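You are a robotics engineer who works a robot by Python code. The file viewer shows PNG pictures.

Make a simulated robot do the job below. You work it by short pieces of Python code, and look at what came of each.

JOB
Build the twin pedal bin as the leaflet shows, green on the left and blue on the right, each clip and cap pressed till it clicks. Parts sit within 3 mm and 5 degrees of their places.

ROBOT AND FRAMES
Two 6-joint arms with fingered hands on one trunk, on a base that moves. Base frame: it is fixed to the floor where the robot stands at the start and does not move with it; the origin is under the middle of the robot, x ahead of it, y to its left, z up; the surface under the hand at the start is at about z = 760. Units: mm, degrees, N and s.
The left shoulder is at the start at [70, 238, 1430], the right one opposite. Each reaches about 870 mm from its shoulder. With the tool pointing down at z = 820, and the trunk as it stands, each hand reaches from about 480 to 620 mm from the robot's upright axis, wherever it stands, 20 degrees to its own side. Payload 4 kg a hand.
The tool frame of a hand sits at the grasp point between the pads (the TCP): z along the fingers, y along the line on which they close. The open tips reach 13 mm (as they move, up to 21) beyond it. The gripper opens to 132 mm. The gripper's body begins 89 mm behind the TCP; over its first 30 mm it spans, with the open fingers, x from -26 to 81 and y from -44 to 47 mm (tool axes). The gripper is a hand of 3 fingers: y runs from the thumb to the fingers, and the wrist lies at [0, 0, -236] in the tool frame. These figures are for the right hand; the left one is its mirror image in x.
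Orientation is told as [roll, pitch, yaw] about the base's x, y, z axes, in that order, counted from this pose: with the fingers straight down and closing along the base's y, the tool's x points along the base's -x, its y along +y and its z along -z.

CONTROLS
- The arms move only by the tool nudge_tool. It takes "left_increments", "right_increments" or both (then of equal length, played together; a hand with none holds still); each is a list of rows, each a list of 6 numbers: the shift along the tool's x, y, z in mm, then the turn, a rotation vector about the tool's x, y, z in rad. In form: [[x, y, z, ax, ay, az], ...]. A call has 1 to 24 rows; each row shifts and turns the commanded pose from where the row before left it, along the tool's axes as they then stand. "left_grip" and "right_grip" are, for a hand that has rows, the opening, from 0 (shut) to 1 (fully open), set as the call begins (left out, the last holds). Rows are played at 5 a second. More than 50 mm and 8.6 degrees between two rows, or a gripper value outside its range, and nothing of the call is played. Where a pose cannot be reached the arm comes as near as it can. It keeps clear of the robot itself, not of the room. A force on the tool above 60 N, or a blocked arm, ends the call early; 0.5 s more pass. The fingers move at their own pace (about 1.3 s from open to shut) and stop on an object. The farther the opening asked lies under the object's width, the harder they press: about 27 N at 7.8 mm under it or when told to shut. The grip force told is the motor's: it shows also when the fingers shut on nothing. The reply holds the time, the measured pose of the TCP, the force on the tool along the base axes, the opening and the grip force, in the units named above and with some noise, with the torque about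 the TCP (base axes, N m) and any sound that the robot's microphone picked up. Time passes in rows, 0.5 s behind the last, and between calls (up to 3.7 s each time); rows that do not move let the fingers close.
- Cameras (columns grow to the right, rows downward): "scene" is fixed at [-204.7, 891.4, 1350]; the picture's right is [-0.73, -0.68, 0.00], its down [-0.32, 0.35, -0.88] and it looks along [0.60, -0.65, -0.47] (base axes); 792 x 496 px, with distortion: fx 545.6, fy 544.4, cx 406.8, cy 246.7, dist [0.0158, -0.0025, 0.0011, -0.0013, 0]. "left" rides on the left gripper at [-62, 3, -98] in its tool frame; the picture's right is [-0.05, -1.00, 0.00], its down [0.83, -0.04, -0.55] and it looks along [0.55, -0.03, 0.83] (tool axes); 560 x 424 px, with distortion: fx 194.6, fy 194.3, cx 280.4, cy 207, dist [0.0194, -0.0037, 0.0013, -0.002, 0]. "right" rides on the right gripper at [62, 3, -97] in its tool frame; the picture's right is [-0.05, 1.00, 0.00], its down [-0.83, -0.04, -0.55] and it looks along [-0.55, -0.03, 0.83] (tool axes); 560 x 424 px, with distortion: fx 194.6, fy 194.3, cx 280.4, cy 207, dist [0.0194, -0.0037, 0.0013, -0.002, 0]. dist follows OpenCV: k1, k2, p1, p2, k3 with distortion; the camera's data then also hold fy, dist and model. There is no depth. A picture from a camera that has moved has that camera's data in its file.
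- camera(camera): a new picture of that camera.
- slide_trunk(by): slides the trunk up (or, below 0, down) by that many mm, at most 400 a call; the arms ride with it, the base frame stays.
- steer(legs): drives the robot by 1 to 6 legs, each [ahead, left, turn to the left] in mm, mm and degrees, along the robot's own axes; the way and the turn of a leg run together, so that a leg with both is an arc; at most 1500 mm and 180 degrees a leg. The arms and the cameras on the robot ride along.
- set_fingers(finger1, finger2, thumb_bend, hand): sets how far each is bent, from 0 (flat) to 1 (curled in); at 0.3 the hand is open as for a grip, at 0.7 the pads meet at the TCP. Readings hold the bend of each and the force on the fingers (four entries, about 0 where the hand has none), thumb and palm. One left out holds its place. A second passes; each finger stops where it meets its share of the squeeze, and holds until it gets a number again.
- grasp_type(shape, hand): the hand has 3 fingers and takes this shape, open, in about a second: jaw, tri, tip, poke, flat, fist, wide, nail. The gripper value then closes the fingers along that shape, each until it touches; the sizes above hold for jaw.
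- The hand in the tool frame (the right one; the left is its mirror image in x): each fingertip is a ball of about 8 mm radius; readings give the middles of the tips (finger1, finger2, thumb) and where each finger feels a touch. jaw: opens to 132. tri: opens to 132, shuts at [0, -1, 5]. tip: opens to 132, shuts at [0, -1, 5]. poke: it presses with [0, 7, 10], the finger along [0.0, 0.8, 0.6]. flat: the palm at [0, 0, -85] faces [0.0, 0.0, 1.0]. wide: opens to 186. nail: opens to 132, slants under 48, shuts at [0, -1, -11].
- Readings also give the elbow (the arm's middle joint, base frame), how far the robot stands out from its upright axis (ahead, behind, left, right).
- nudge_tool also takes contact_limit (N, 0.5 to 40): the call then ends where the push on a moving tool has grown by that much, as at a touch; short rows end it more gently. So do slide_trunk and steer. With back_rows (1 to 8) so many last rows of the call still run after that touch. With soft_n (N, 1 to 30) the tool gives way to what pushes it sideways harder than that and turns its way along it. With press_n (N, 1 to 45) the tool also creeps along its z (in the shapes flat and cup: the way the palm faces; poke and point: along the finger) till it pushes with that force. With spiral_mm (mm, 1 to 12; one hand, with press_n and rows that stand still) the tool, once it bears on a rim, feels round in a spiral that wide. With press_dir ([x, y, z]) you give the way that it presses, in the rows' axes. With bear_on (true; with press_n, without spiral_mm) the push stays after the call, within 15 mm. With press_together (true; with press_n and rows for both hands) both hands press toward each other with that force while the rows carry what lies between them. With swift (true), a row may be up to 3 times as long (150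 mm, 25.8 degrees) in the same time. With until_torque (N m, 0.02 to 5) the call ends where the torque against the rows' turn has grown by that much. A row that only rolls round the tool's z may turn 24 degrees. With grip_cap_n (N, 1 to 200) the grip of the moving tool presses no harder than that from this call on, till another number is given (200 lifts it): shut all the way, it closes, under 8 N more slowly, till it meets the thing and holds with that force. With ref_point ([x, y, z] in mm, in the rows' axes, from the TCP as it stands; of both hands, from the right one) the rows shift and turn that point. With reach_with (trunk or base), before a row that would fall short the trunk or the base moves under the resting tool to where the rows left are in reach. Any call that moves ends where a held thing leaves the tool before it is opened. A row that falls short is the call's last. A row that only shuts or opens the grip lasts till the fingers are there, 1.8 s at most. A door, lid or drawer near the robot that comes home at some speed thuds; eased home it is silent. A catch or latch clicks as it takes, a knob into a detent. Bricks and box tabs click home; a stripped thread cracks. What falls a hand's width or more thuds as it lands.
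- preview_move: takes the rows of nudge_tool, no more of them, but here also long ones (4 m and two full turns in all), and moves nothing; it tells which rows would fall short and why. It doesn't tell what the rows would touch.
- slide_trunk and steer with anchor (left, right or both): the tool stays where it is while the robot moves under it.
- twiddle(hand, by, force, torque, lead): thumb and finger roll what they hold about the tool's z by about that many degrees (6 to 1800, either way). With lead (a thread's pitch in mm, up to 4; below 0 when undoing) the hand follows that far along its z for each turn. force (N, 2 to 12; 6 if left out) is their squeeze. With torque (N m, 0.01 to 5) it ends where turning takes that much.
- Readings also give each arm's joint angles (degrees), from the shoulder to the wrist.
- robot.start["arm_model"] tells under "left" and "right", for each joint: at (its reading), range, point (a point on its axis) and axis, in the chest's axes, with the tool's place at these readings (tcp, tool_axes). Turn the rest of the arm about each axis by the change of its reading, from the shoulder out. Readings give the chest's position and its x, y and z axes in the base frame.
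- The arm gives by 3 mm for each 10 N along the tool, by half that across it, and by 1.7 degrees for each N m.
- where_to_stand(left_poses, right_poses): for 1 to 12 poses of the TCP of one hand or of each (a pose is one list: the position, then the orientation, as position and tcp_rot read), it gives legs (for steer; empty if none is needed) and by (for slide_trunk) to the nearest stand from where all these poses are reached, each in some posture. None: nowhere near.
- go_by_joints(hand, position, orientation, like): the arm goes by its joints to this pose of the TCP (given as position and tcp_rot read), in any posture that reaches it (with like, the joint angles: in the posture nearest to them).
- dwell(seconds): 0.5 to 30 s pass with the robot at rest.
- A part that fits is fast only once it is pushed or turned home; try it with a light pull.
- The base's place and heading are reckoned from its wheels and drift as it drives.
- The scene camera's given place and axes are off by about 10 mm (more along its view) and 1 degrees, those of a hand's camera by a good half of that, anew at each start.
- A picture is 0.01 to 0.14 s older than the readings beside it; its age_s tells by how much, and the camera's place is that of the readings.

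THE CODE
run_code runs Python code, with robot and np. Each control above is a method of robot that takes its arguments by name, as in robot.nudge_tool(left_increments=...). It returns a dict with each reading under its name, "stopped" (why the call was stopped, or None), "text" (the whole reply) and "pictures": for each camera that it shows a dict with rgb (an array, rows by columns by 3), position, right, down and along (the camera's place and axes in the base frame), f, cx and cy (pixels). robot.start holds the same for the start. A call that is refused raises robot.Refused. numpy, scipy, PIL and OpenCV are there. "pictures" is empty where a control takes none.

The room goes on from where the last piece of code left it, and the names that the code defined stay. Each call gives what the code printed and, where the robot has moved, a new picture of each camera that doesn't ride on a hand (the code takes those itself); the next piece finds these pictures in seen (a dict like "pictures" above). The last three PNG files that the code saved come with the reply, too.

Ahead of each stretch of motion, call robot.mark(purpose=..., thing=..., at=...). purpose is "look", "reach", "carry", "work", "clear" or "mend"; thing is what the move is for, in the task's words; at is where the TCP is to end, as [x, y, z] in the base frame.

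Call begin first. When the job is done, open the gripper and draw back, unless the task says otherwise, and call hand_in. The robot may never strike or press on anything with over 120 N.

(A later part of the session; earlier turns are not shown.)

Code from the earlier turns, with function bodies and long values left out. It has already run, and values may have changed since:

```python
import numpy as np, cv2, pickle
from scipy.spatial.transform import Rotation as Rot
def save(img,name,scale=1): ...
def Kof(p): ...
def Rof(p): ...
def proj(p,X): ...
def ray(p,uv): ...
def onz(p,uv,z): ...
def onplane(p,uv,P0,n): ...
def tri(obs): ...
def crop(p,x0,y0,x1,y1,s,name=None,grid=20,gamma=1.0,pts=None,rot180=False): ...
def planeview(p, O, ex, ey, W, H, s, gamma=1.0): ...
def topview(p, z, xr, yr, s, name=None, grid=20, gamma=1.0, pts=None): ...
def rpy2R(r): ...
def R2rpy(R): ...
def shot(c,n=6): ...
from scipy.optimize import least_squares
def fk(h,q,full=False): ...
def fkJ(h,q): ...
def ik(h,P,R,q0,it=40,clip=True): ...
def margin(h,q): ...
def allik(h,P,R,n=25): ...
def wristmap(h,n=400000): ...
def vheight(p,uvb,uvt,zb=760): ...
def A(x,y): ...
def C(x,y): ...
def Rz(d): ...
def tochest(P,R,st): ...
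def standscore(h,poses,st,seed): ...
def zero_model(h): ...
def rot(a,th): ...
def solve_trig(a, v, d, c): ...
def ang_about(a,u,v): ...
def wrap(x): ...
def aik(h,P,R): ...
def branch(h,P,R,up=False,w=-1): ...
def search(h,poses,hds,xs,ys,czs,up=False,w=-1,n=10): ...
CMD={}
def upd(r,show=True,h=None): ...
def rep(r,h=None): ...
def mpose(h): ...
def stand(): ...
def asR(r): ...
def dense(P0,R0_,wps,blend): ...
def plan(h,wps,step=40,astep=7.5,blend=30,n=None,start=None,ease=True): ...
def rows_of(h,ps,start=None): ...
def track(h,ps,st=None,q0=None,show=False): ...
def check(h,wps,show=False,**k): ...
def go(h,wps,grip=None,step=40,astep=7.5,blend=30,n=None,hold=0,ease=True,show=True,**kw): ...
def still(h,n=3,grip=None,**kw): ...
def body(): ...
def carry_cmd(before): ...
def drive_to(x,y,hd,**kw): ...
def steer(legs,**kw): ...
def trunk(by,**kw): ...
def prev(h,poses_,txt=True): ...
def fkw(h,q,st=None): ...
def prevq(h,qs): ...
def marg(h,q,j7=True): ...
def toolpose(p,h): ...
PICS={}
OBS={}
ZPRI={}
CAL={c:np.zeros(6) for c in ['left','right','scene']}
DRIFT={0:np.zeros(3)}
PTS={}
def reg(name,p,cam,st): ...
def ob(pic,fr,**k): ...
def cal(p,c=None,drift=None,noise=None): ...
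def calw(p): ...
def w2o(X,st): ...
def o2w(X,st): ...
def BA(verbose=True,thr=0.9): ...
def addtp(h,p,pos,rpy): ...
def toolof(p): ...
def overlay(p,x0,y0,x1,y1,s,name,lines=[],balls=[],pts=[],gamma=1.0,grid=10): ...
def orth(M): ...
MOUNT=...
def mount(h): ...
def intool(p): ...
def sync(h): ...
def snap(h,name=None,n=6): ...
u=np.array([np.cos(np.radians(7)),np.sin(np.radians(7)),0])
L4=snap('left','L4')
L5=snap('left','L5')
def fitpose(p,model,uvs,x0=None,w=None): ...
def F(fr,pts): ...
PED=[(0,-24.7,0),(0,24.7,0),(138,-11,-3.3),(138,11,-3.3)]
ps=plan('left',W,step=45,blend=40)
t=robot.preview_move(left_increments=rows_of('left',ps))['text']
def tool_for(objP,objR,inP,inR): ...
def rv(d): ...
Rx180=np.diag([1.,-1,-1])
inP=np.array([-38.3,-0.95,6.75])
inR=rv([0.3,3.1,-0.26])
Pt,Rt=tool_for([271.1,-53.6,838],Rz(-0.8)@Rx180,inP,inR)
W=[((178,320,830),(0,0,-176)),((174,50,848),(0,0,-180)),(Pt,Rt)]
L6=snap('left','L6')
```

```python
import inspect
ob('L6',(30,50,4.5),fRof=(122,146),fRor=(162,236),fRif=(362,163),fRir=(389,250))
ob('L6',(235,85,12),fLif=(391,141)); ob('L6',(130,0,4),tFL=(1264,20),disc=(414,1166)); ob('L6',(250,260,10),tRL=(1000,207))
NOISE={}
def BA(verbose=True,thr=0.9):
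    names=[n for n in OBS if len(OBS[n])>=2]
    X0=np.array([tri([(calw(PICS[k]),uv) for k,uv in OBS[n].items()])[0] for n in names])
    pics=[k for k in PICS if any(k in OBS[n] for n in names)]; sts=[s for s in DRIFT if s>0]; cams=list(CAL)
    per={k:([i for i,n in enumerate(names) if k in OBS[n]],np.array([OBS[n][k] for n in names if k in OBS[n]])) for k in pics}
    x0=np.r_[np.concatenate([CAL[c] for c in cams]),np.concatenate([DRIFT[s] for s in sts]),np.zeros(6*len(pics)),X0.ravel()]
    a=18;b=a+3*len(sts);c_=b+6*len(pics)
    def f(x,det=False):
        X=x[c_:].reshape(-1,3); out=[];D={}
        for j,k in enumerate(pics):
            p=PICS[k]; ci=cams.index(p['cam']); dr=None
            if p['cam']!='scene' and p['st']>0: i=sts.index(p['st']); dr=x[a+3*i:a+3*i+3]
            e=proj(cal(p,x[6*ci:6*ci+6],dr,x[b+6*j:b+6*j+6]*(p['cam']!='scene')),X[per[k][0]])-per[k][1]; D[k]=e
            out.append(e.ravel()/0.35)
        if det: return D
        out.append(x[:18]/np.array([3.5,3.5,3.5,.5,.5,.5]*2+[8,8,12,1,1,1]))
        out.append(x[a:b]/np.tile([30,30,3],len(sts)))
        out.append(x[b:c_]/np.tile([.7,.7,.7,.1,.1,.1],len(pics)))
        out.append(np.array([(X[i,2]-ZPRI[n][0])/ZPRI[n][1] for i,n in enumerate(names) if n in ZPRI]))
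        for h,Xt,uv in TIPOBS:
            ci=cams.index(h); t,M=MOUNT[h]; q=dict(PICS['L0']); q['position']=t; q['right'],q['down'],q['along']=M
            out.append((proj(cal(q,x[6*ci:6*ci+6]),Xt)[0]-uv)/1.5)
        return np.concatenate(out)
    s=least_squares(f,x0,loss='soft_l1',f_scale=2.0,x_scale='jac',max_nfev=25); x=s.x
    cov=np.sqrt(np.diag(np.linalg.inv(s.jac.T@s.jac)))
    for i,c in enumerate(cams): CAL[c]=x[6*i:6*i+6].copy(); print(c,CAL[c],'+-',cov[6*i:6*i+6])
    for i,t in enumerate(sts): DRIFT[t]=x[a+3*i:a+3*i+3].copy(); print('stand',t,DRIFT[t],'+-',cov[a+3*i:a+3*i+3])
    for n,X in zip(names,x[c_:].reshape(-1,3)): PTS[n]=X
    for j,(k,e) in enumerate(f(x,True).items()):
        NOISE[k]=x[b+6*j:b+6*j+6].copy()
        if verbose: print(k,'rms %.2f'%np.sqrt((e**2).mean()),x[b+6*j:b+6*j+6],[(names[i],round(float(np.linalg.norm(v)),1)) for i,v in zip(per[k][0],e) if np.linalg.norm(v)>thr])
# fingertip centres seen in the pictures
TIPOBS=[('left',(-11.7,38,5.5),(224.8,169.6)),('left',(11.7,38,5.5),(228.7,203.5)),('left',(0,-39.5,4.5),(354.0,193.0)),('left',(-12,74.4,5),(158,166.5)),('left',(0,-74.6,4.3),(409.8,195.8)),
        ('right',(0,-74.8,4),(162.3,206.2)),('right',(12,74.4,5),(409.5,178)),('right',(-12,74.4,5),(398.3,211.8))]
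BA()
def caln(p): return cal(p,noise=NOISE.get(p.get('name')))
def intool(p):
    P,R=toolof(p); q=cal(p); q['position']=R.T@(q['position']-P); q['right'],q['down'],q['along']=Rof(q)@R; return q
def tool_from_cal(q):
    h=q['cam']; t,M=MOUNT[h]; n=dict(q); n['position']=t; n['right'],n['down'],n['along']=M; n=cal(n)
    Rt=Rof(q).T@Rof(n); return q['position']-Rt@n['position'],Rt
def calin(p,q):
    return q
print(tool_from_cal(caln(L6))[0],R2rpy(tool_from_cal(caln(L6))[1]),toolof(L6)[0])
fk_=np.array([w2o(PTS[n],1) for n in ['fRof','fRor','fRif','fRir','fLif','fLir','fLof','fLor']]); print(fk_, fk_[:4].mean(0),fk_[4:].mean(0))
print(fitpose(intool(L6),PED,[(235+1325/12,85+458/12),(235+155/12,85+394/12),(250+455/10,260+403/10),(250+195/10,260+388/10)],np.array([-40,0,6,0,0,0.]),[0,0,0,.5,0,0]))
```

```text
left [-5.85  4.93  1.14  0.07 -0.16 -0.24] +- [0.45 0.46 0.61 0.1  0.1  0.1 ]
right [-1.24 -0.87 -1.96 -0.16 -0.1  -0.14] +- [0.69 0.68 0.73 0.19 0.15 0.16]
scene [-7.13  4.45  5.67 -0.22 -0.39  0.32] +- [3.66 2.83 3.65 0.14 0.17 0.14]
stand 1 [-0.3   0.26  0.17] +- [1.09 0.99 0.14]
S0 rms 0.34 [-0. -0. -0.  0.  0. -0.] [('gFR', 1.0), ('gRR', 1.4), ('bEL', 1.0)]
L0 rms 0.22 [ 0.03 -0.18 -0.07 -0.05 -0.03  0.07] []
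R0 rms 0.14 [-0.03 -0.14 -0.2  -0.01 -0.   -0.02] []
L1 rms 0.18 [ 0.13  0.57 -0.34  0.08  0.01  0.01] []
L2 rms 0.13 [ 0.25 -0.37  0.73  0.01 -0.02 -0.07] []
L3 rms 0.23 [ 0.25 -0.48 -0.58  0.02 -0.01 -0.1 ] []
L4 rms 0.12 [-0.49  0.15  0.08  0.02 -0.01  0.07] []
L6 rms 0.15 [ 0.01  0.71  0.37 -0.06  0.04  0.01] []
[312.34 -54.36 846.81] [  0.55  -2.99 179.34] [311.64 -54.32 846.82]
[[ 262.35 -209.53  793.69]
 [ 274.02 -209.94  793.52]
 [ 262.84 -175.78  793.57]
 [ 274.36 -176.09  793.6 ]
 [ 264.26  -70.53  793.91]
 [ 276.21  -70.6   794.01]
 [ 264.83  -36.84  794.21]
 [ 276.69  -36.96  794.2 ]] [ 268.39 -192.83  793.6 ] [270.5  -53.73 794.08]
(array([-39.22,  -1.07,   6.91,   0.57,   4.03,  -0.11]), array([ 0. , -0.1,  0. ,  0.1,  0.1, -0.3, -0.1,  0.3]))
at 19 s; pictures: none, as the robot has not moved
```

```python
CMD['left']=tool_from_cal(caln(L6))
inP=np.array([-39.22,-1.07,6.9]); inR=rv([0.3,3.6,-0.11])
Pt,Rt=tool_for([270.5,-53.7,800],Rz(-0.8)@Rx180,inP,inR); print(Pt,R2rpy(Rt))
go('left',[(Pt+[0,0,26],Rt),(Pt,Rt)],step=12,blend=6)
L7=snap('left','L7'); crop(L7,235,85,355,150,12,'b.png',grid=5,gamma=0.55); crop(L7,0,0,560,320,2.5,'a.png',grid=0,gamma=0.55)
```

```text
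[310.05 -55.37 804.43] [  0.3   -3.6  179.08]
time: 21.3 | left_position: [308.4, -57.3, 802.4] | left_tcp_rot: [0.5, -3.7, 178.8] | left_force: [-0.1, 0.6, -2.7] | left_moment: [-0.04, -0.07, 0.01] | left_gripper_width: 18.5 | left_grasp_force: 27.1 | left_finger forces: [11.9, 11.7, 0.0, 0.0, 23.6, 0.0] | left_fingertips: [[-11.9, 16.8, 4.8], [12.6, 16.3, 6.0], [-0.4, -16.9, 2.5]] | left_touch: [[-11.7, 11.4, 4.4], [10.5, 10.5, 5.0], [0.0, -11.4, 3.4]] | left_joint angles: [9.5, 1.5, 0.0, 71.7, 3.6, -84.1, -63.3] | left joints allow a turn about the tool's z of: [110.0, -230.0] | robot x, y, heading: [-203.0, -52.8, -28.7] | chest position: [-198.1, -54.2, 1429.0]
   err [-1.65 -1.93 -2.03] [-0.19  0.1  -0.27]
L7 tool [307.53 -55.23 802.64] [  0.44  -3.63 178.79]
at 21 s; pictures: scene, b.png, a.png
```

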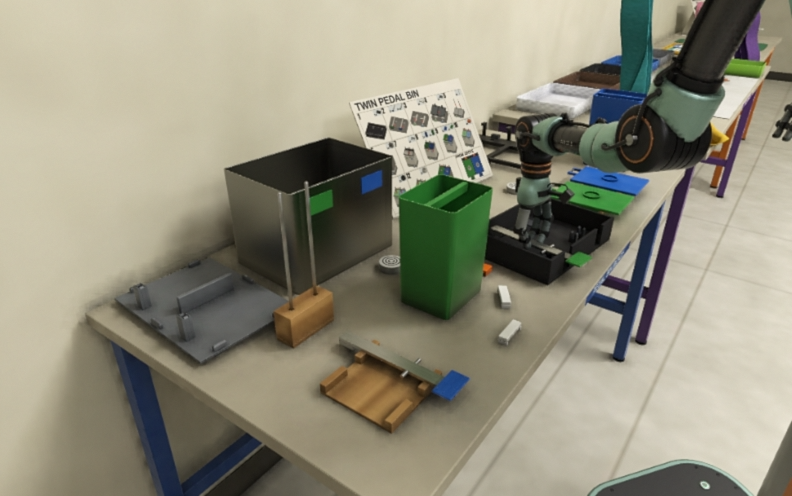

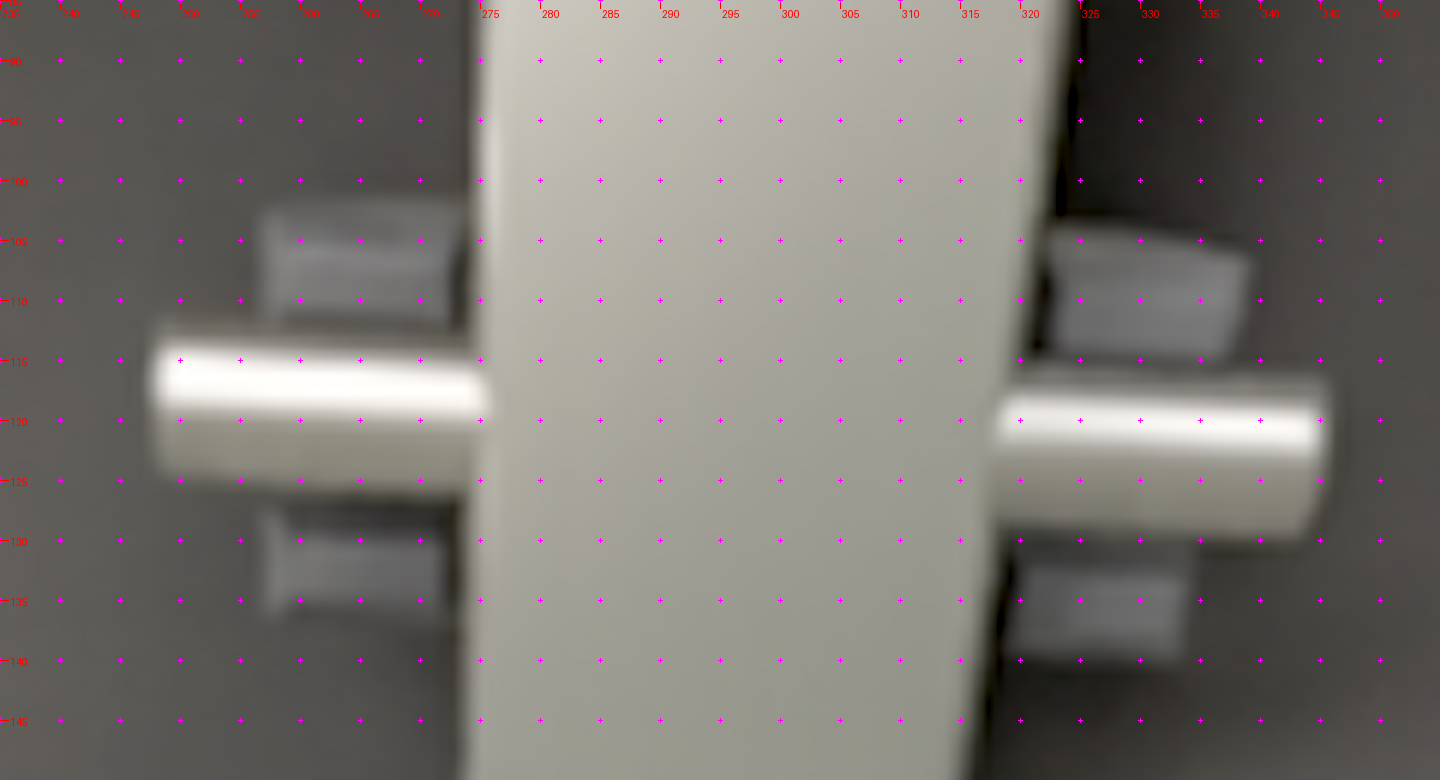

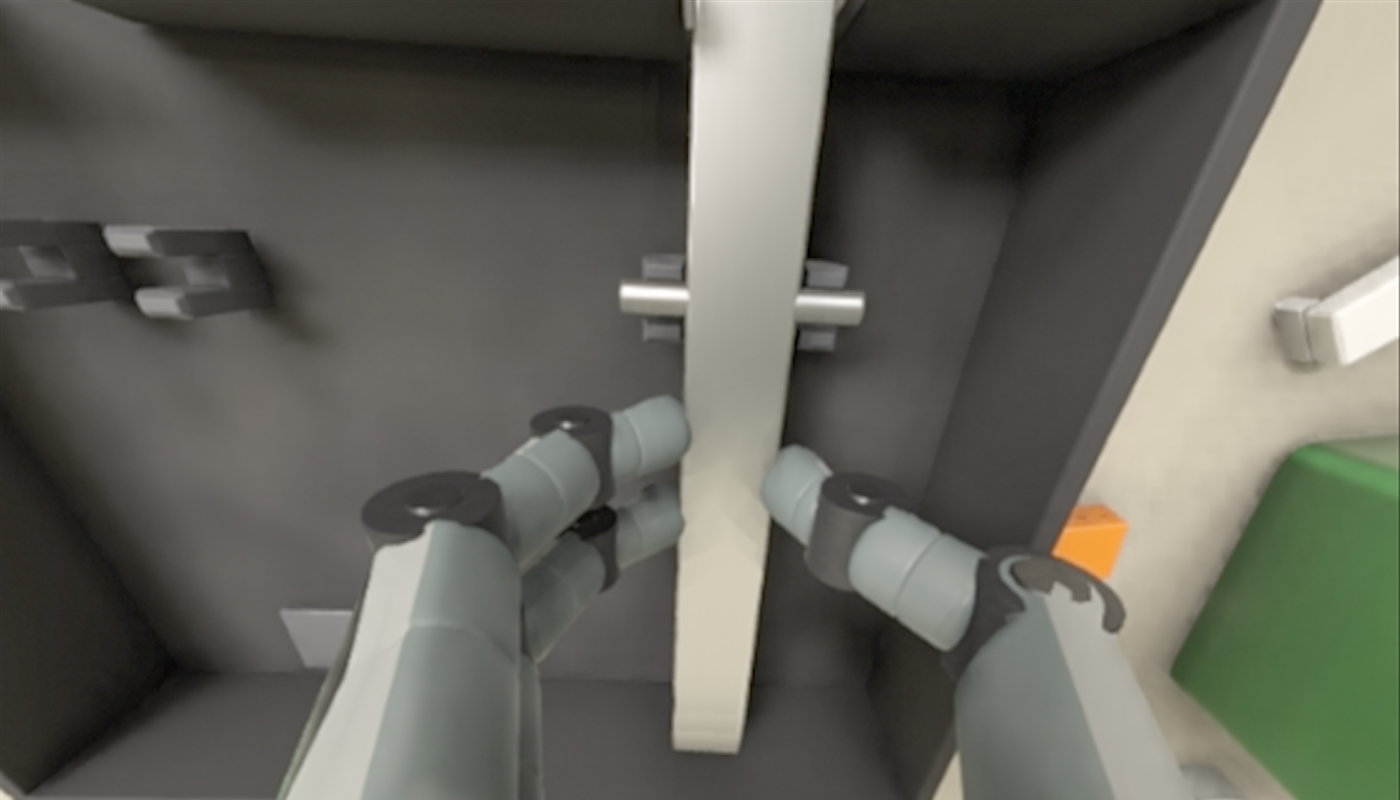

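```python
q=cal(L7)
fr=(235,85,12)
print('prongs',onz(q,F(fr,[(357,200),(357,617),(1145,238),(1095,660)]),794))
print('prong y',onz(q,F(fr,[(260,260),(452,260),(1050,295),(1240,305)]),794))
P,R=toolof(L7); ax=P+R@inP; print('axle',ax)
print(onz(q,F(fr,[(357,325),(357,488),(1145,365),(1130,532),(155,394),(1325,458)]),ax[2]))
print('lever',onz(q,F(fr,[(475,400),(1010,440)]),ax[2]+3.3))
```

```text
prongs [[260.23 -69.83 794.  ]
 [276.87 -70.06 794.  ]
 [260.66 -36.63 794.  ]
 [277.76 -36.2  794.  ]]
prong y [[262.59 -73.96 794.  ]
 [262.33 -65.84 794.  ]
 [262.9  -40.33 794.  ]
 [263.06 -32.17 794.  ]]
axle [267.98 -53.37 798.23]
[[264.62 -69.6  798.23]
 [270.86 -69.69 798.23]
 [265.15 -36.85 798.23]
 [271.64 -36.46 798.23]
 [267.48 -78.07 798.23]
 [268.49 -28.66 798.23]]
lever [[266.96 -64.62 801.53]
 [267.81 -42.71 801.53]]
at 21 s; pictures: none, as the robot has not moved
```

```python
P,R=CMD['left']
r=go('left',[(P+[0.9,0.5,-0.5],None),(P+[0.9,0.5,-19],None)],step=3,blend=0,ease=False,contact_limit=4)
L8=snap('left','L8'); crop(L8,235,85,355,150,12,'b.png',grid=5,gamma=0.55); crop(L8,0,0,560,320,2.5,'a.png',grid=0,gamma=0.55)
```

```text
time: 23.0 | left_position: [310.0, -56.2, 785.8] | left_tcp_rot: [0.5, -3.7, 178.8] | left_force: [0.7, -0.6, -1.7] | left_moment: [0.0, -0.03, -0.02] | left_gripper_width: 18.5 | left_grasp_force: 26.8 | left_finger forces: [13.1, 11.5, 0.0, 0.1, 25.0, 0.1] | left_fingertips: [[-11.9, 16.8, 4.8], [11.5, 14.8, 5.2], [-0.4, -16.9, 2.5]] | left_touch: [[-12.0, 10.4, 5.6], [11.8, 9.8, 4.8], [0.0, -11.5, 2.7]] | left_joint angles: [10.6, 1.6, 0.0, 67.1, 3.7, -80.5, -63.6] | left joints allow a turn about the tool's z of: [100.0, -230.0] | robot x, y, heading: [-203.0, -52.7, -28.7] | chest position: [-198.1, -54.1, 1429.1]
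   err [ 1.57 -1.47  2.16] [-0.06  0.07  0.02]
L8 tool [309.78 -55.87 786.13] [  0.39  -3.55 178.87]
at 23 s; pictures: scene, b.png, a.png
```

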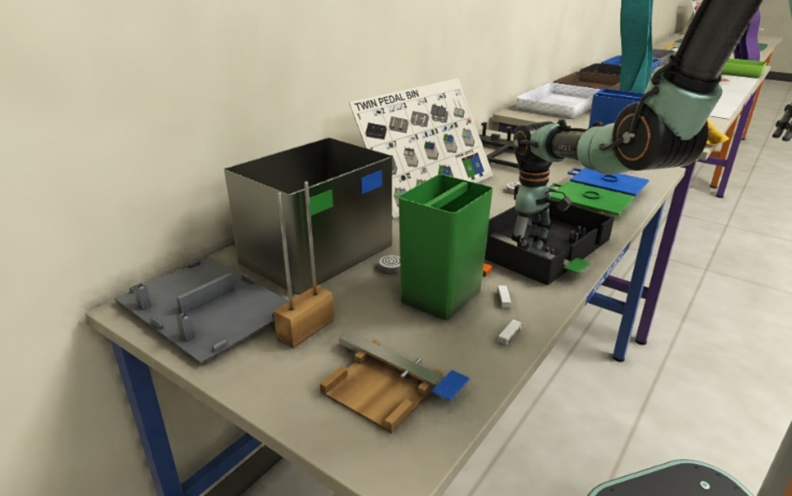

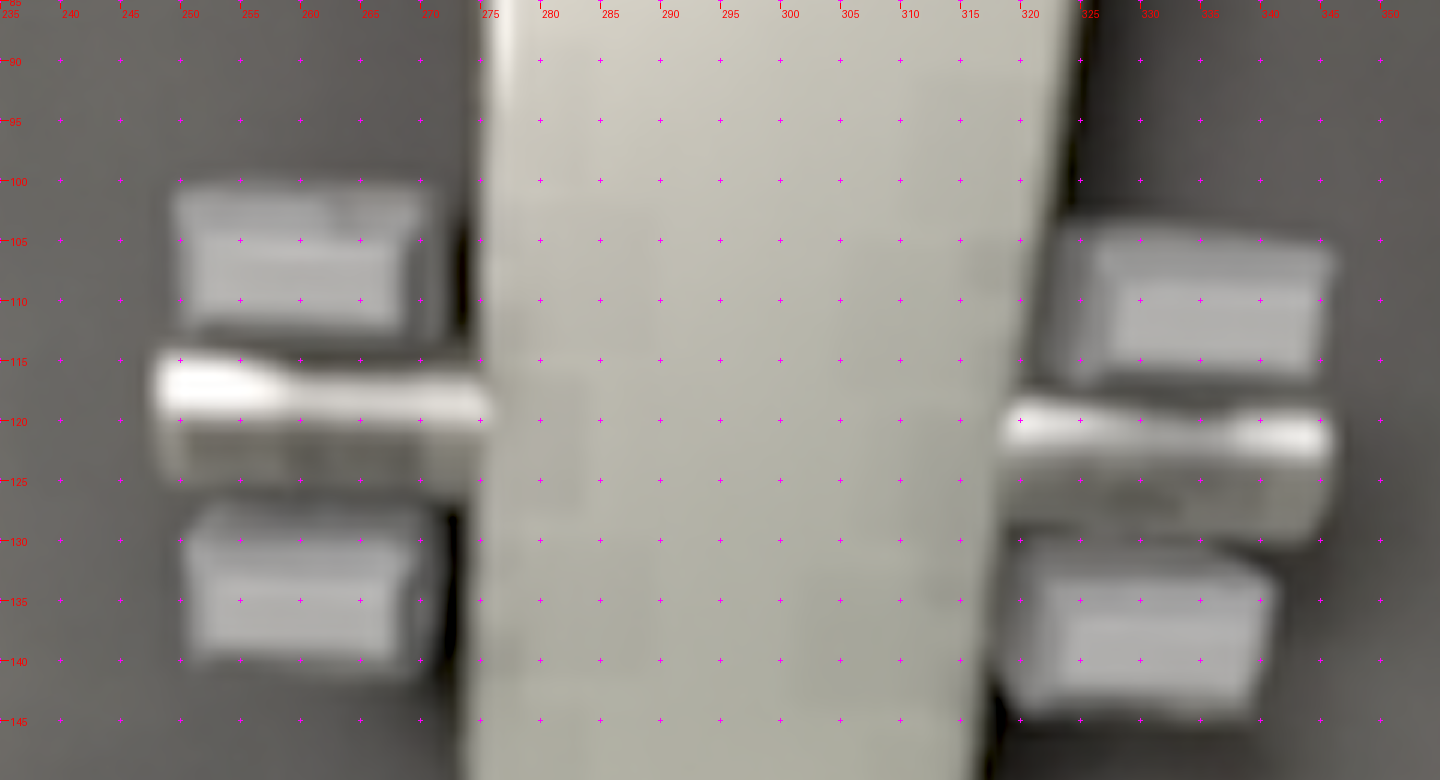

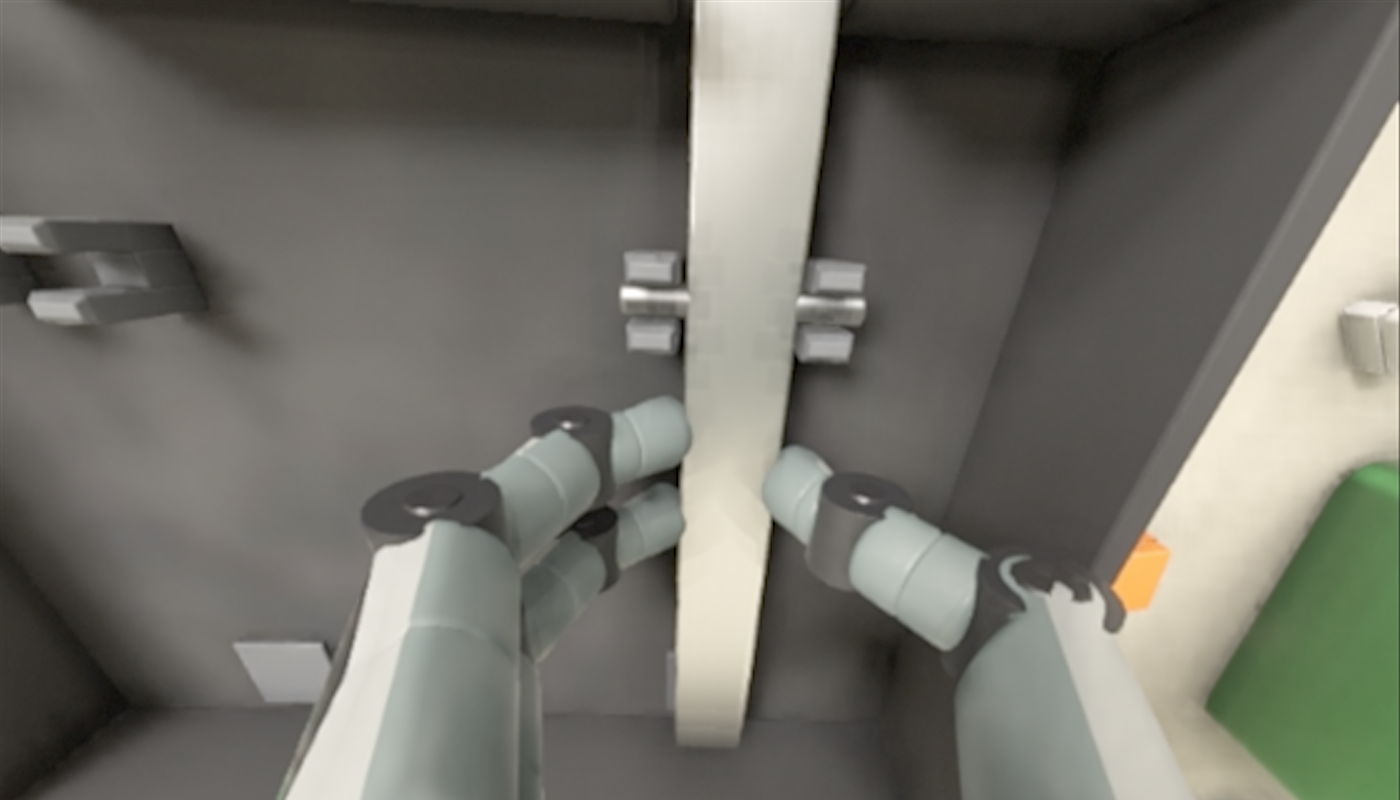

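```python
P,R=CMD['left']
robot.mark(purpose='clear',thing='green pedal',at=[300,-50,845])
still('left',2,grip=36)
go('left',[(P+[0,0,35],None),((295,-45,845),(0,0,180))],step=25,blend=12)
L9=snap('left','L9'); overlay(cal(L9),0,0,560,320,2.5,'a.png',grid=0,gamma=0.55)
```

```text
time: 24.4 | left_position: [309.6, -55.9, 784.6] | left_tcp_rot: [0.5, -3.7, 178.8] | left_force: [-0.4, 0.8, 0.5] | left_mean force: [0.48, 0.03, 0.17] | left_moment: [0.0, -0.01, -0.01] | left_gripper_width: 36.7 | left_grasp_force: 0.1 | left_finger forces: [0.1, 0.0, 0.0, 0.0, 0.0, 0.0] | left_fingertips: [[-12.1, 26.8, 5.4], [12.4, 26.4, 5.5], [-0.4, -26.8, 3.7]] | left_joint angles: [10.6, 1.6, 0.0, 66.8, 3.8, -80.4, -63.6] | left joints allow a turn about the tool's z of: [100.0, -230.0] | robot x, y, heading: [-203.0, -52.8, -28.7] | chest position: [-198.5, -54.1, 1429.1]
time: 25.8 | left_position: [295.2, -45.0, 844.4] | left_tcp_rot: [-0.1, -0.4, -179.9] | left_force: [-1.4, 0.3, 0.2] | left_moment: [0.02, -0.01, -0.01] | left_gripper_width: 36.7 | left_grasp_force: 0.1 | left_finger forces: [0.0, 0.1, 0.0, 0.0, 0.1, 0.1] | left_fingertips: [[-12.1, 26.8, 5.4], [12.4, 26.4, 5.5], [-0.4, -26.8, 3.7]] | left_joint angles: [2.9, 1.1, 0.0, 87.2, 1.2, -90.2, -61.3] | left joints allow a turn about the tool's z of: [110.0, -230.0] | robot x, y, heading: [-203.0, -52.7, -28.7] | chest position: [-198.3, -54.1, 1429.1]
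   err [ 0.2  0.  -0.6] [0.1 0.4 0.1]
L9 tool [293.7  -45.26 842.99] [  -0.04   -0.29 -179.74]
at 26 s; pictures: scene, a.png
```

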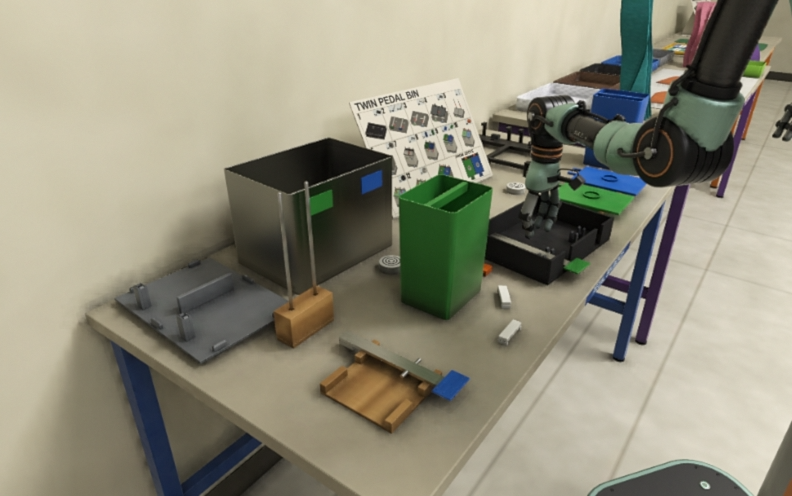

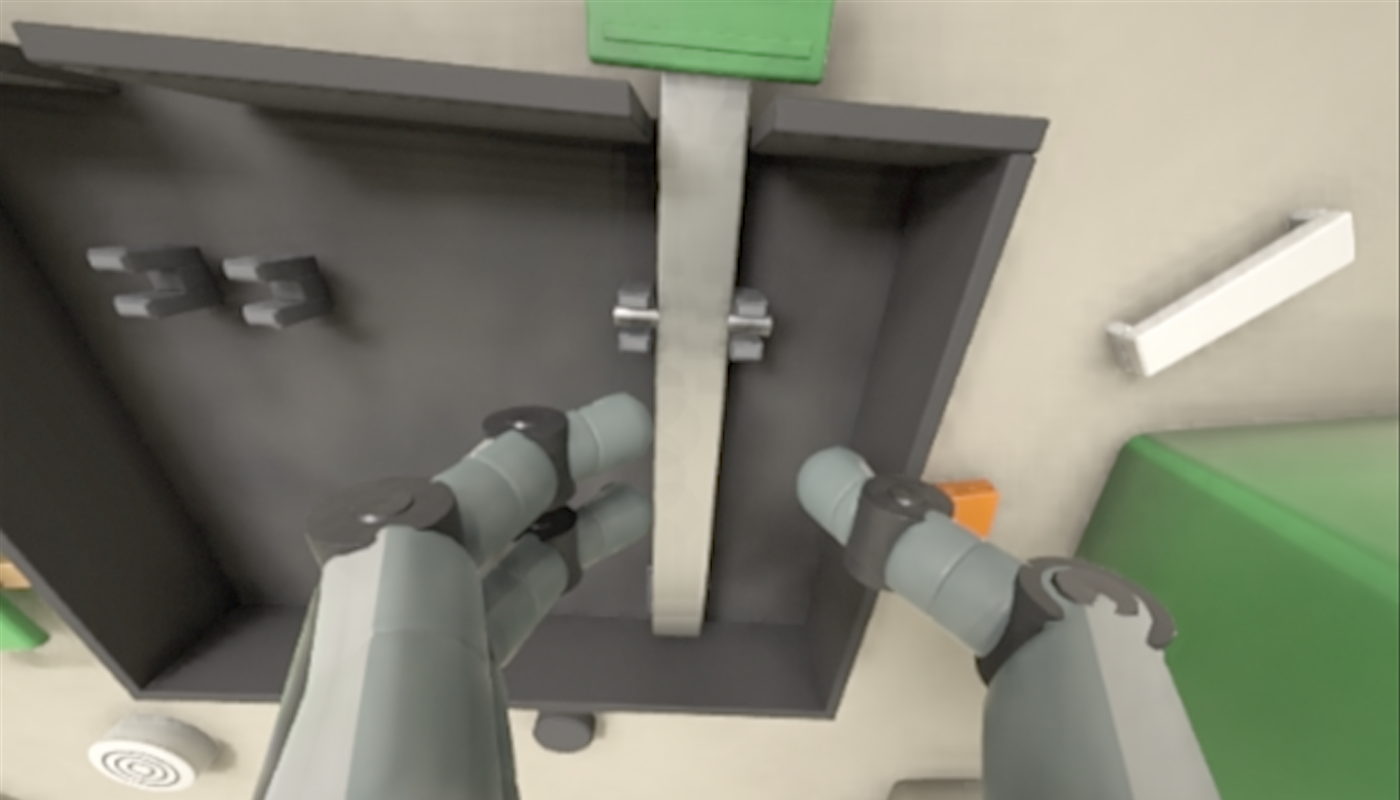

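```python
G=np.array([241.05,404.5,786.3])+39*u
robot.mark(purpose='reach',thing='blue pedal',at=G.tolist())
W=[((205,40,845),None),((200,290,838),(0,0,-176)),(G+[0,0,36],(0,0,-173))]
ps=plan('left',W,step=46,blend=40); print(len(ps),track('left',ps))
go('left',W,step=46,blend=40,grip=46,hold=1)
L10=snap('left','L10'); crop(L10,130,0,460,300,4,'a.png',grid=10)
```

```text
13 (np.float64(18.7), np.float64(11.3), array([-33.,  59.,   0.,  68.,  74., -48., -80.]))
time: 29.8 | left_position: [284.0, 409.3, 821.9] | left_tcp_rot: [-0.1, 0.0, -173.3] | left_force: [-0.6, 0.3, 0.1] | left_moment: [0.0, -0.02, -0.01] | left_gripper_width: 46.4 | left_grasp_force: 0.0 | left_finger forces: [0.0, 0.1, 0.0, 0.0, 0.0, 0.0] | left_fingertips: [[-11.6, 30.1, 5.5], [12.6, 31.2, 4.7], [0.7, -32.0, 4.4]] | left_joint angles: [-32.3, 58.7, 0.0, 68.0, 74.1, -48.7, -80.0] | left joints allow a turn about the tool's z of: [90.0, -250.0] | robot x, y, heading: [-203.0, -52.8, -28.7] | chest position: [-198.2, -53.9, 1429.3]
   err [ 4.24  0.05 -0.4 ] [ 0.1   0.01 -0.3 ]
L10 tool [283.71 410.11 821.13] [  -0.04    0.12 -173.31]
at 30 s; pictures: scene, a.png
```

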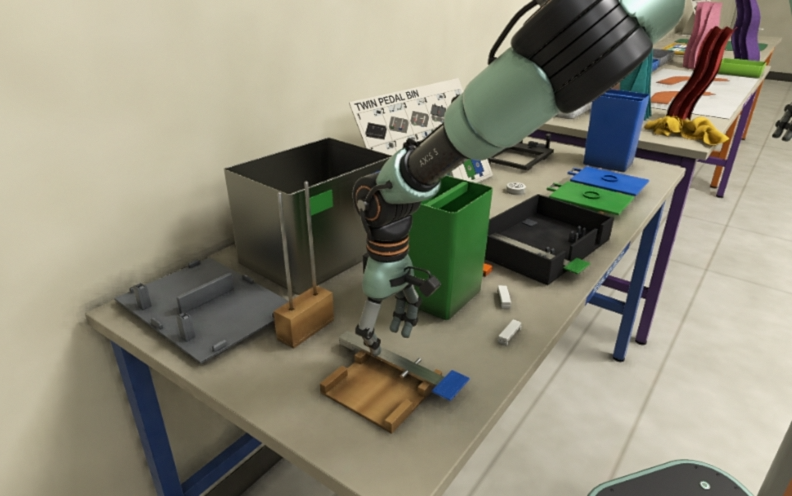

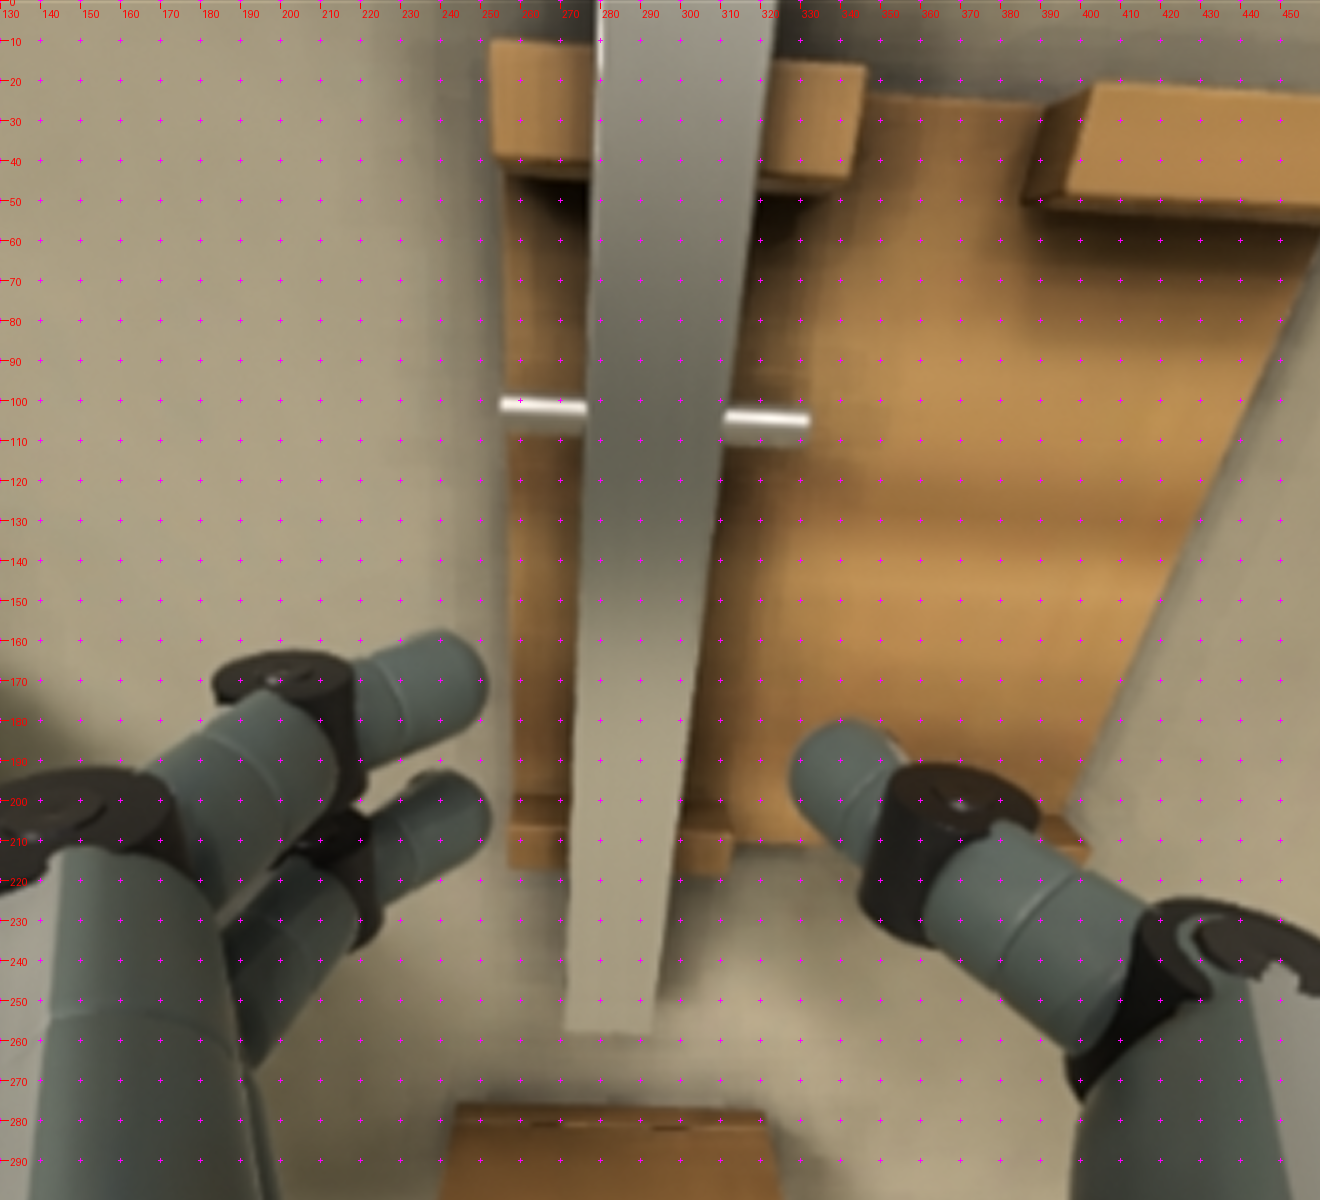

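```python
q=cal(L10); fr=(130,0,4)
A_=onz(q,F(fr,[(811,427),(499,411)]),781.3); E_=onz(q,F(fr,[(651,1034),(564,1031)]),784.4); print(A_,E_)
ac=A_.mean(0); d=E_.mean(0)-ac; yaw=np.degrees(np.arctan2(d[1],d[0])); print(ac,yaw)
u=d/np.linalg.norm(d)*[1,1,0]; G=ac+39*u; G[2]=786.0
go('left',[(G+[0,0,12],(0,0,yaw-180)),(G,None)],step=14,blend=5,hold=1)
still('left',5,grip=0)
robot.mark(purpose='carry',thing='blue pedal',at=[308,-194,787])
W=[(G+[-4,-3,34],None),((178,310,830),(0,0,-177)),((174,50,848),(0,0,-180)),((300,-62,850),(0,0,-180.8))]
ps=plan('left',W,step=45,blend=25); print(len(ps),track('left',ps)); print([p.round(0).tolist() for p,r in ps])
```

```text
[[238.09 431.09 781.3 ]
 [244.12 381.82 781.3 ]] [[378.08 433.48 784.4 ]
 [380.52 411.41 784.4 ]]
[241.11 406.46 781.3 ] 6.600039541931865
time: 31.2 | left_position: [278.6, 409.8, 786.7] | left_tcp_rot: [-0.1, -0.1, -173.3] | left_force: [-1.0, -0.1, 0.8] | left_moment: [0.01, -0.01, 0.0] | left_gripper_width: 46.4 | left_grasp_force: 0.1 | left_finger forces: [0.0, 0.0, 0.0, 0.1, 0.0, 0.1] | left_fingertips: [[-11.6, 30.1, 5.5], [12.6, 31.2, 4.7], [0.7, -32.0, 4.4]] | left_joint angles: [-24.8, 51.7, 0.0, 59.5, 69.2, -49.6, -86.2] | left joints allow a turn about the tool's z of: [80.0, -260.0] | robot x, y, heading: [-203.0, -52.8, -28.7] | chest position: [-198.2, -53.9, 1429.3]
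   err [-1.24 -1.14  0.7 ] [0.09 0.11 0.1 ]
time: 33.8 | left_position: [278.6, 410.0, 786.4] | left_tcp_rot: [-0.1, -0.1, -173.3] | left_force: [0.3, 0.3, -0.3] | left_mean force: [-0.02, 0.16, 0.18] | left_moment: [-0.02, 0.02, -0.04] | left_gripper_width: 19.4 | left_grasp_force: 26.9 | left_finger forces: [11.8, 12.0, 0.1, 0.0, 23.9, 0.1] | left_fingertips: [[-12.4, 14.9, 4.7], [12.2, 15.0, 5.9], [0.1, -17.8, 4.1]] | left_touch: [[-11.6, 10.1, 5.6], [11.0, 10.1, 5.3], [0.4, -11.9, 3.8]] | left_joint angles: [-24.8, 51.6, 0.0, 59.4, 69.2, -49.6, -86.3] | left joints allow a turn about the tool's z of: [80.0, -260.0] | robot x, y, heading: [-203.0, -52.7, -28.7] | chest position: [-198.0, -53.7, 1429.3]
15 (np.float64(13.6), np.float64(13.4), array([  5.,  -1.,   0.,  85.,  -1., -90., -62.]))
[[277.0, 408.0, 807.0], [251.0, 383.0, 823.0], [221.0, 353.0, 826.0], [191.0, 323.0, 829.0], [178.0, 284.0, 832.0], [177.0, 242.0, 835.0], [176.0, 200.0, 838.0], [176.0, 158.0, 841.0], [175.0, 116.0, 843.0], [174.0, 74.0, 846.0], [190.0, 36.0, 848.0], [221.0, 8.0, 849.0], [253.0, -20.0, 849.0], [284.0, -48.0, 850.0], [300.0, -62.0, 850.0]]
at 34 s; pictures: scene
```

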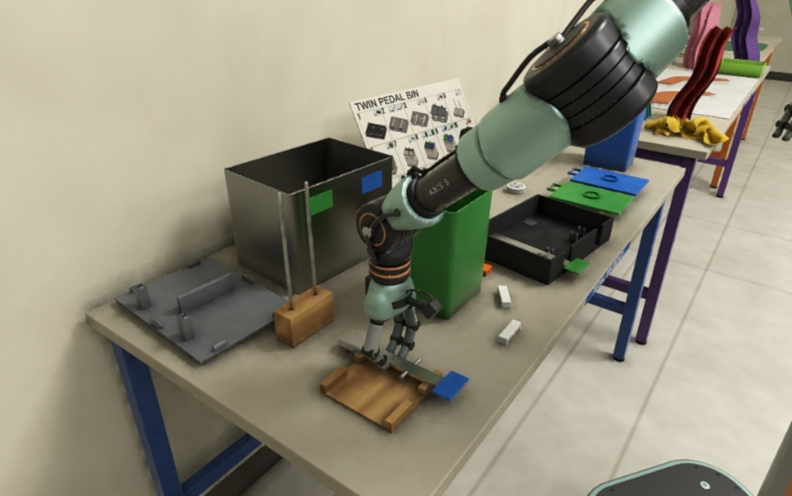

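```python
W=[(G+[-4,-3,34],None),((178,310,830),(0,0,-177)),((174,50,848),(0,0,-180)),((307,-59,848),(0,0,-180.8))]
go('left',W,step=45,blend=25)
x,y,hd,_=stand()
steer([drive_to(x,y-135,hd)])
ST=2
L11=snap('left','L11'); overlay(cal(L11),0,0,560,330,2.6,'a.png',grid=20,gamma=0.55,pts=[w2o(PTS[n],1) for n in ['fRof','fRor','fRif','fRir','fLif','fLir','fLof','fLor','tRR','tFR']])
```

```text
time: 37.9 | left_position: [308.2, -57.6, 850.6] | left_tcp_rot: [0.4, -0.2, 179.3] | left_force: [-0.4, 0.3, -2.6] | left_moment: [-0.02, -0.04, -0.03] | left_gripper_width: 18.7 | left_grasp_force: 26.5 | left_finger forces: [11.3, 12.0, 0.0, 0.0, 23.3, 0.0] | left_fingertips: [[-12.4, 14.9, 4.7], [12.2, 15.0, 5.9], [0.1, -17.8, 4.1]] | left_touch: [[-12.1, 9.7, 4.5], [10.6, 10.3, 4.9], [0.3, -12.0, 2.7]] | left_joint angles: [5.8, 0.4, 0.0, 85.0, 0.6, -90.7, -62.3] | left joints allow a turn about the tool's z of: [110.0, -230.0] | robot x, y, heading: [-203.0, -52.8, -28.7] | chest position: [-197.2, -55.4, 1429.1]
   err [1.2 1.4 2.6] [-0.4   0.21  0.1 ]
time: 39.9 | left_position: [306.6, -194.4, 850.9] | left_tcp_rot: [0.4, -0.1, 179.2] | left_force: [0.3, 0.1, -1.6] | left_moment: [0.01, -0.04, -0.04] | left_gripper_width: 18.7 | left_grasp_force: 26.5 | left_finger forces: [11.4, 12.1, 0.0, 0.0, 23.3, 0.0] | left_fingertips: [[-12.4, 14.9, 4.7], [12.2, 15.0, 5.9], [0.1, -17.8, 4.1]] | left_touch: [[-11.5, 10.0, 4.3], [11.2, 10.2, 4.3], [0.3, -11.6, 2.6]] | left_joint angles: [5.7, 0.3, 0.0, 85.1, 0.6, -90.7, -62.3] | right_position: [-52.2, -683.2, 1013.5] | right_tcp_rot: [0.2, 0.1, -28.6] | right_force: [0.2, -0.1, -0.6] | right_moment: [0.01, -0.03, -0.03] | right_gripper_width: 132.0 | right_grasp_force: 0.1 | right_finger forces: [0.0, 0.0, 0.0, 0.0, 0.0, 0.0] | right_fingertips: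 [[11.5, 74.5, 5.5], [-12.0, 74.8, 5.0], [-0.1, -75.0, 3.6]] | right_joint angles: [-54.3, 137.9, 0.0, 120.5, 84.3, -23.0, -30.0] | robot x, y, heading: [-201.4, -187.3, -28.5] | chest position: [-199.1, -190.2, 1428.8]
L11 tool [ 307.51 -193.95  849.74] [  0.17   0.04 179.11]
at 40 s; pictures: scene, a.png
```

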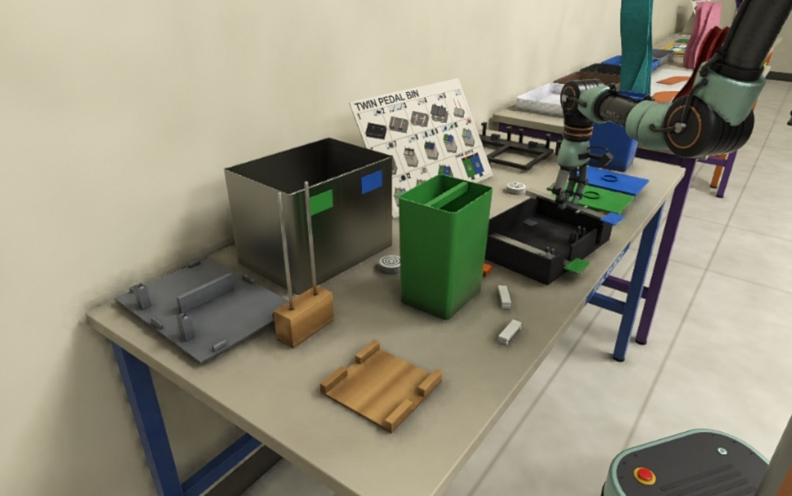

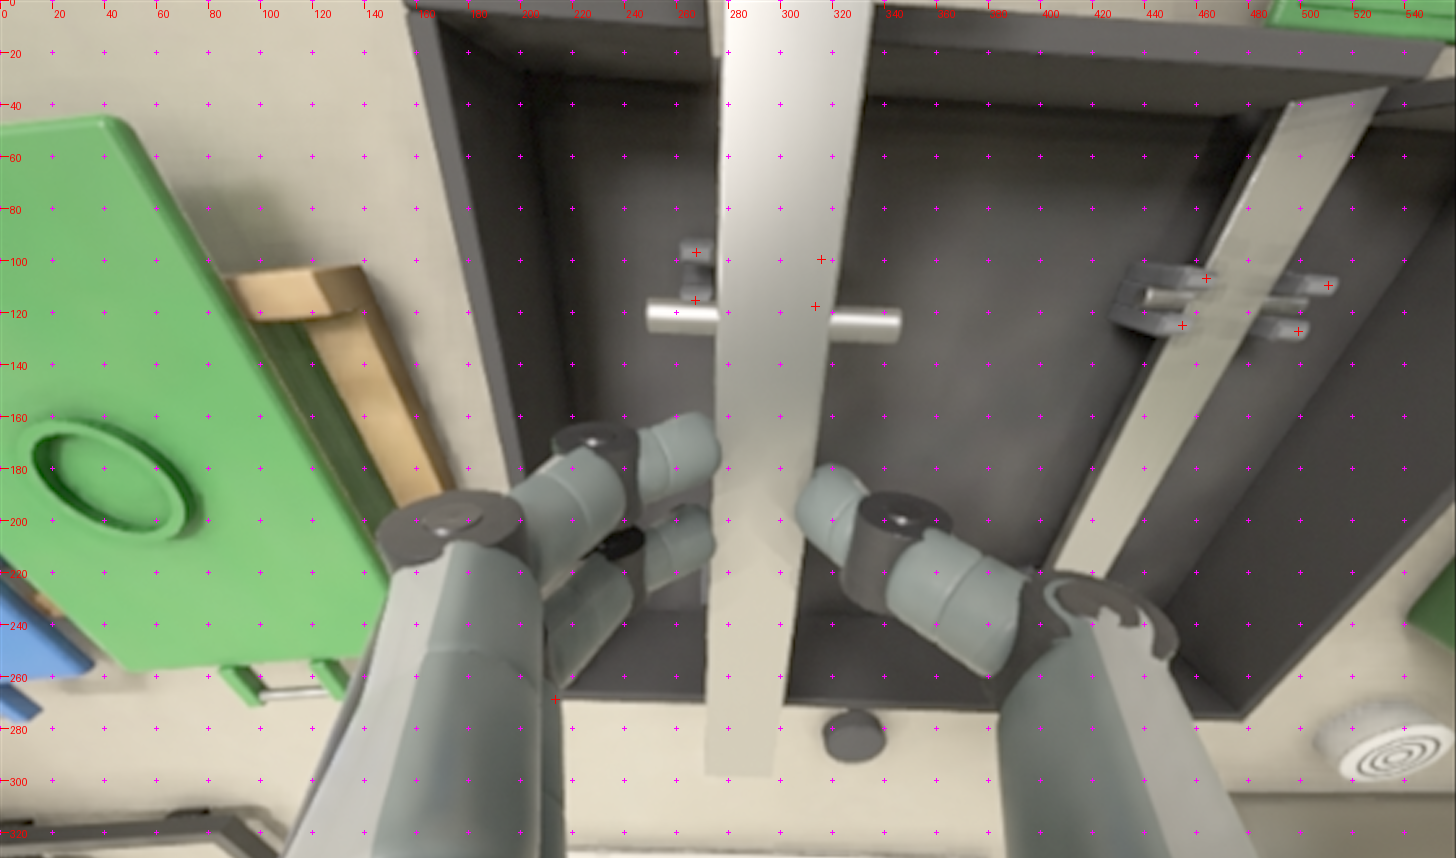

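```python
fr=(0,0,2.6)
x_,e=fitpose(intool(L11),PED,F(fr,[(900,326),(647,315),(773,777),(704,774)]),np.array([-40,0,6,0,0,0.]),[0,0,0,.5,0,0]); print(x_,e)
ob('L11',fr,fRof=(697,251),fLof=(1323,285),fLor=(1293,330),tRL=(1243,722),disc=(854,740))
print(onz(cal(L11),F(fr,[(697,251),(1323,285),(1293,330)]),794))
inP=x_[:3].copy(); inP[2]=6.7; inP=onz(intool(L11),F(fr,[(900,326),(647,315)]),6.7).mean(0); inR=rv([0,x_[4],x_[5]]); print(inP)
Pt,Rt=tool_for([268.0,-192.6,801],Rz(-0.8)@Rx180,inP,inR); print(Pt,R2rpy(Rt))
go('left',[(Pt+[0,0,28],Rt),(Pt,Rt)],step=12,blend=6,hold=2)
L12=snap('left','L12'); crop(L12,235,85,355,150,12,'b.png',grid=5,gamma=0.55); crop(L12,0,0,560,320,2.5,'a.png',grid=0,gamma=0.55)
```

```text
[-38.05  -1.54   6.33   0.39   2.96  -0.51] [-0.   0.1 -0.  -0.1 -0.3 -0.2  0.4  0.3]
[[ 261.98 -209.33  794.  ]
 [ 264.77  -38.07  794.  ]
 [ 276.4   -38.63  794.  ]]
[-37.98  -1.61   6.7 ]
[ 306.23 -195.08  805.73] [  0.01  -2.96 178.69]
time: 41.3 | left_position: [306.5, -195.2, 807.3] | left_tcp_rot: [0.1, -3.0, 178.6] | left_force: [-0.7, -0.1, -1.4] | left_mean force: [-0.01, -0.13, -1.71] | left_moment: [0.04, 0.0, 0.01] | left_gripper_width: 18.7 | left_grasp_force: 26.8 | left_finger forces: [11.4, 12.0, 0.1, 0.0, 23.3, 0.1] | left_fingertips: [[-12.4, 14.9, 4.7], [12.2, 15.0, 5.9], [0.1, -17.8, 4.1]] | left_touch: [[-11.7, 10.1, 5.1], [11.5, 10.7, 4.0], [0.8, -12.1, 1.9]] | left_joint angles: [9.1, 0.7, 0.0, 72.9, 2.1, -84.5, -63.1] | left joints allow a turn about the tool's z of: [110.0, -230.0] | robot x, y, heading: [-201.4, -187.1, -28.5] | chest position: [-199.3, -189.5, 1429.4]
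   err [ 0.27 -0.12  1.57] [-0.09  0.04 -0.09]
L12 tool [ 304.88 -193.42  807.2 ] [ -0.    -2.88 178.67]
at 41 s; pictures: scene, b.png, a.png
```

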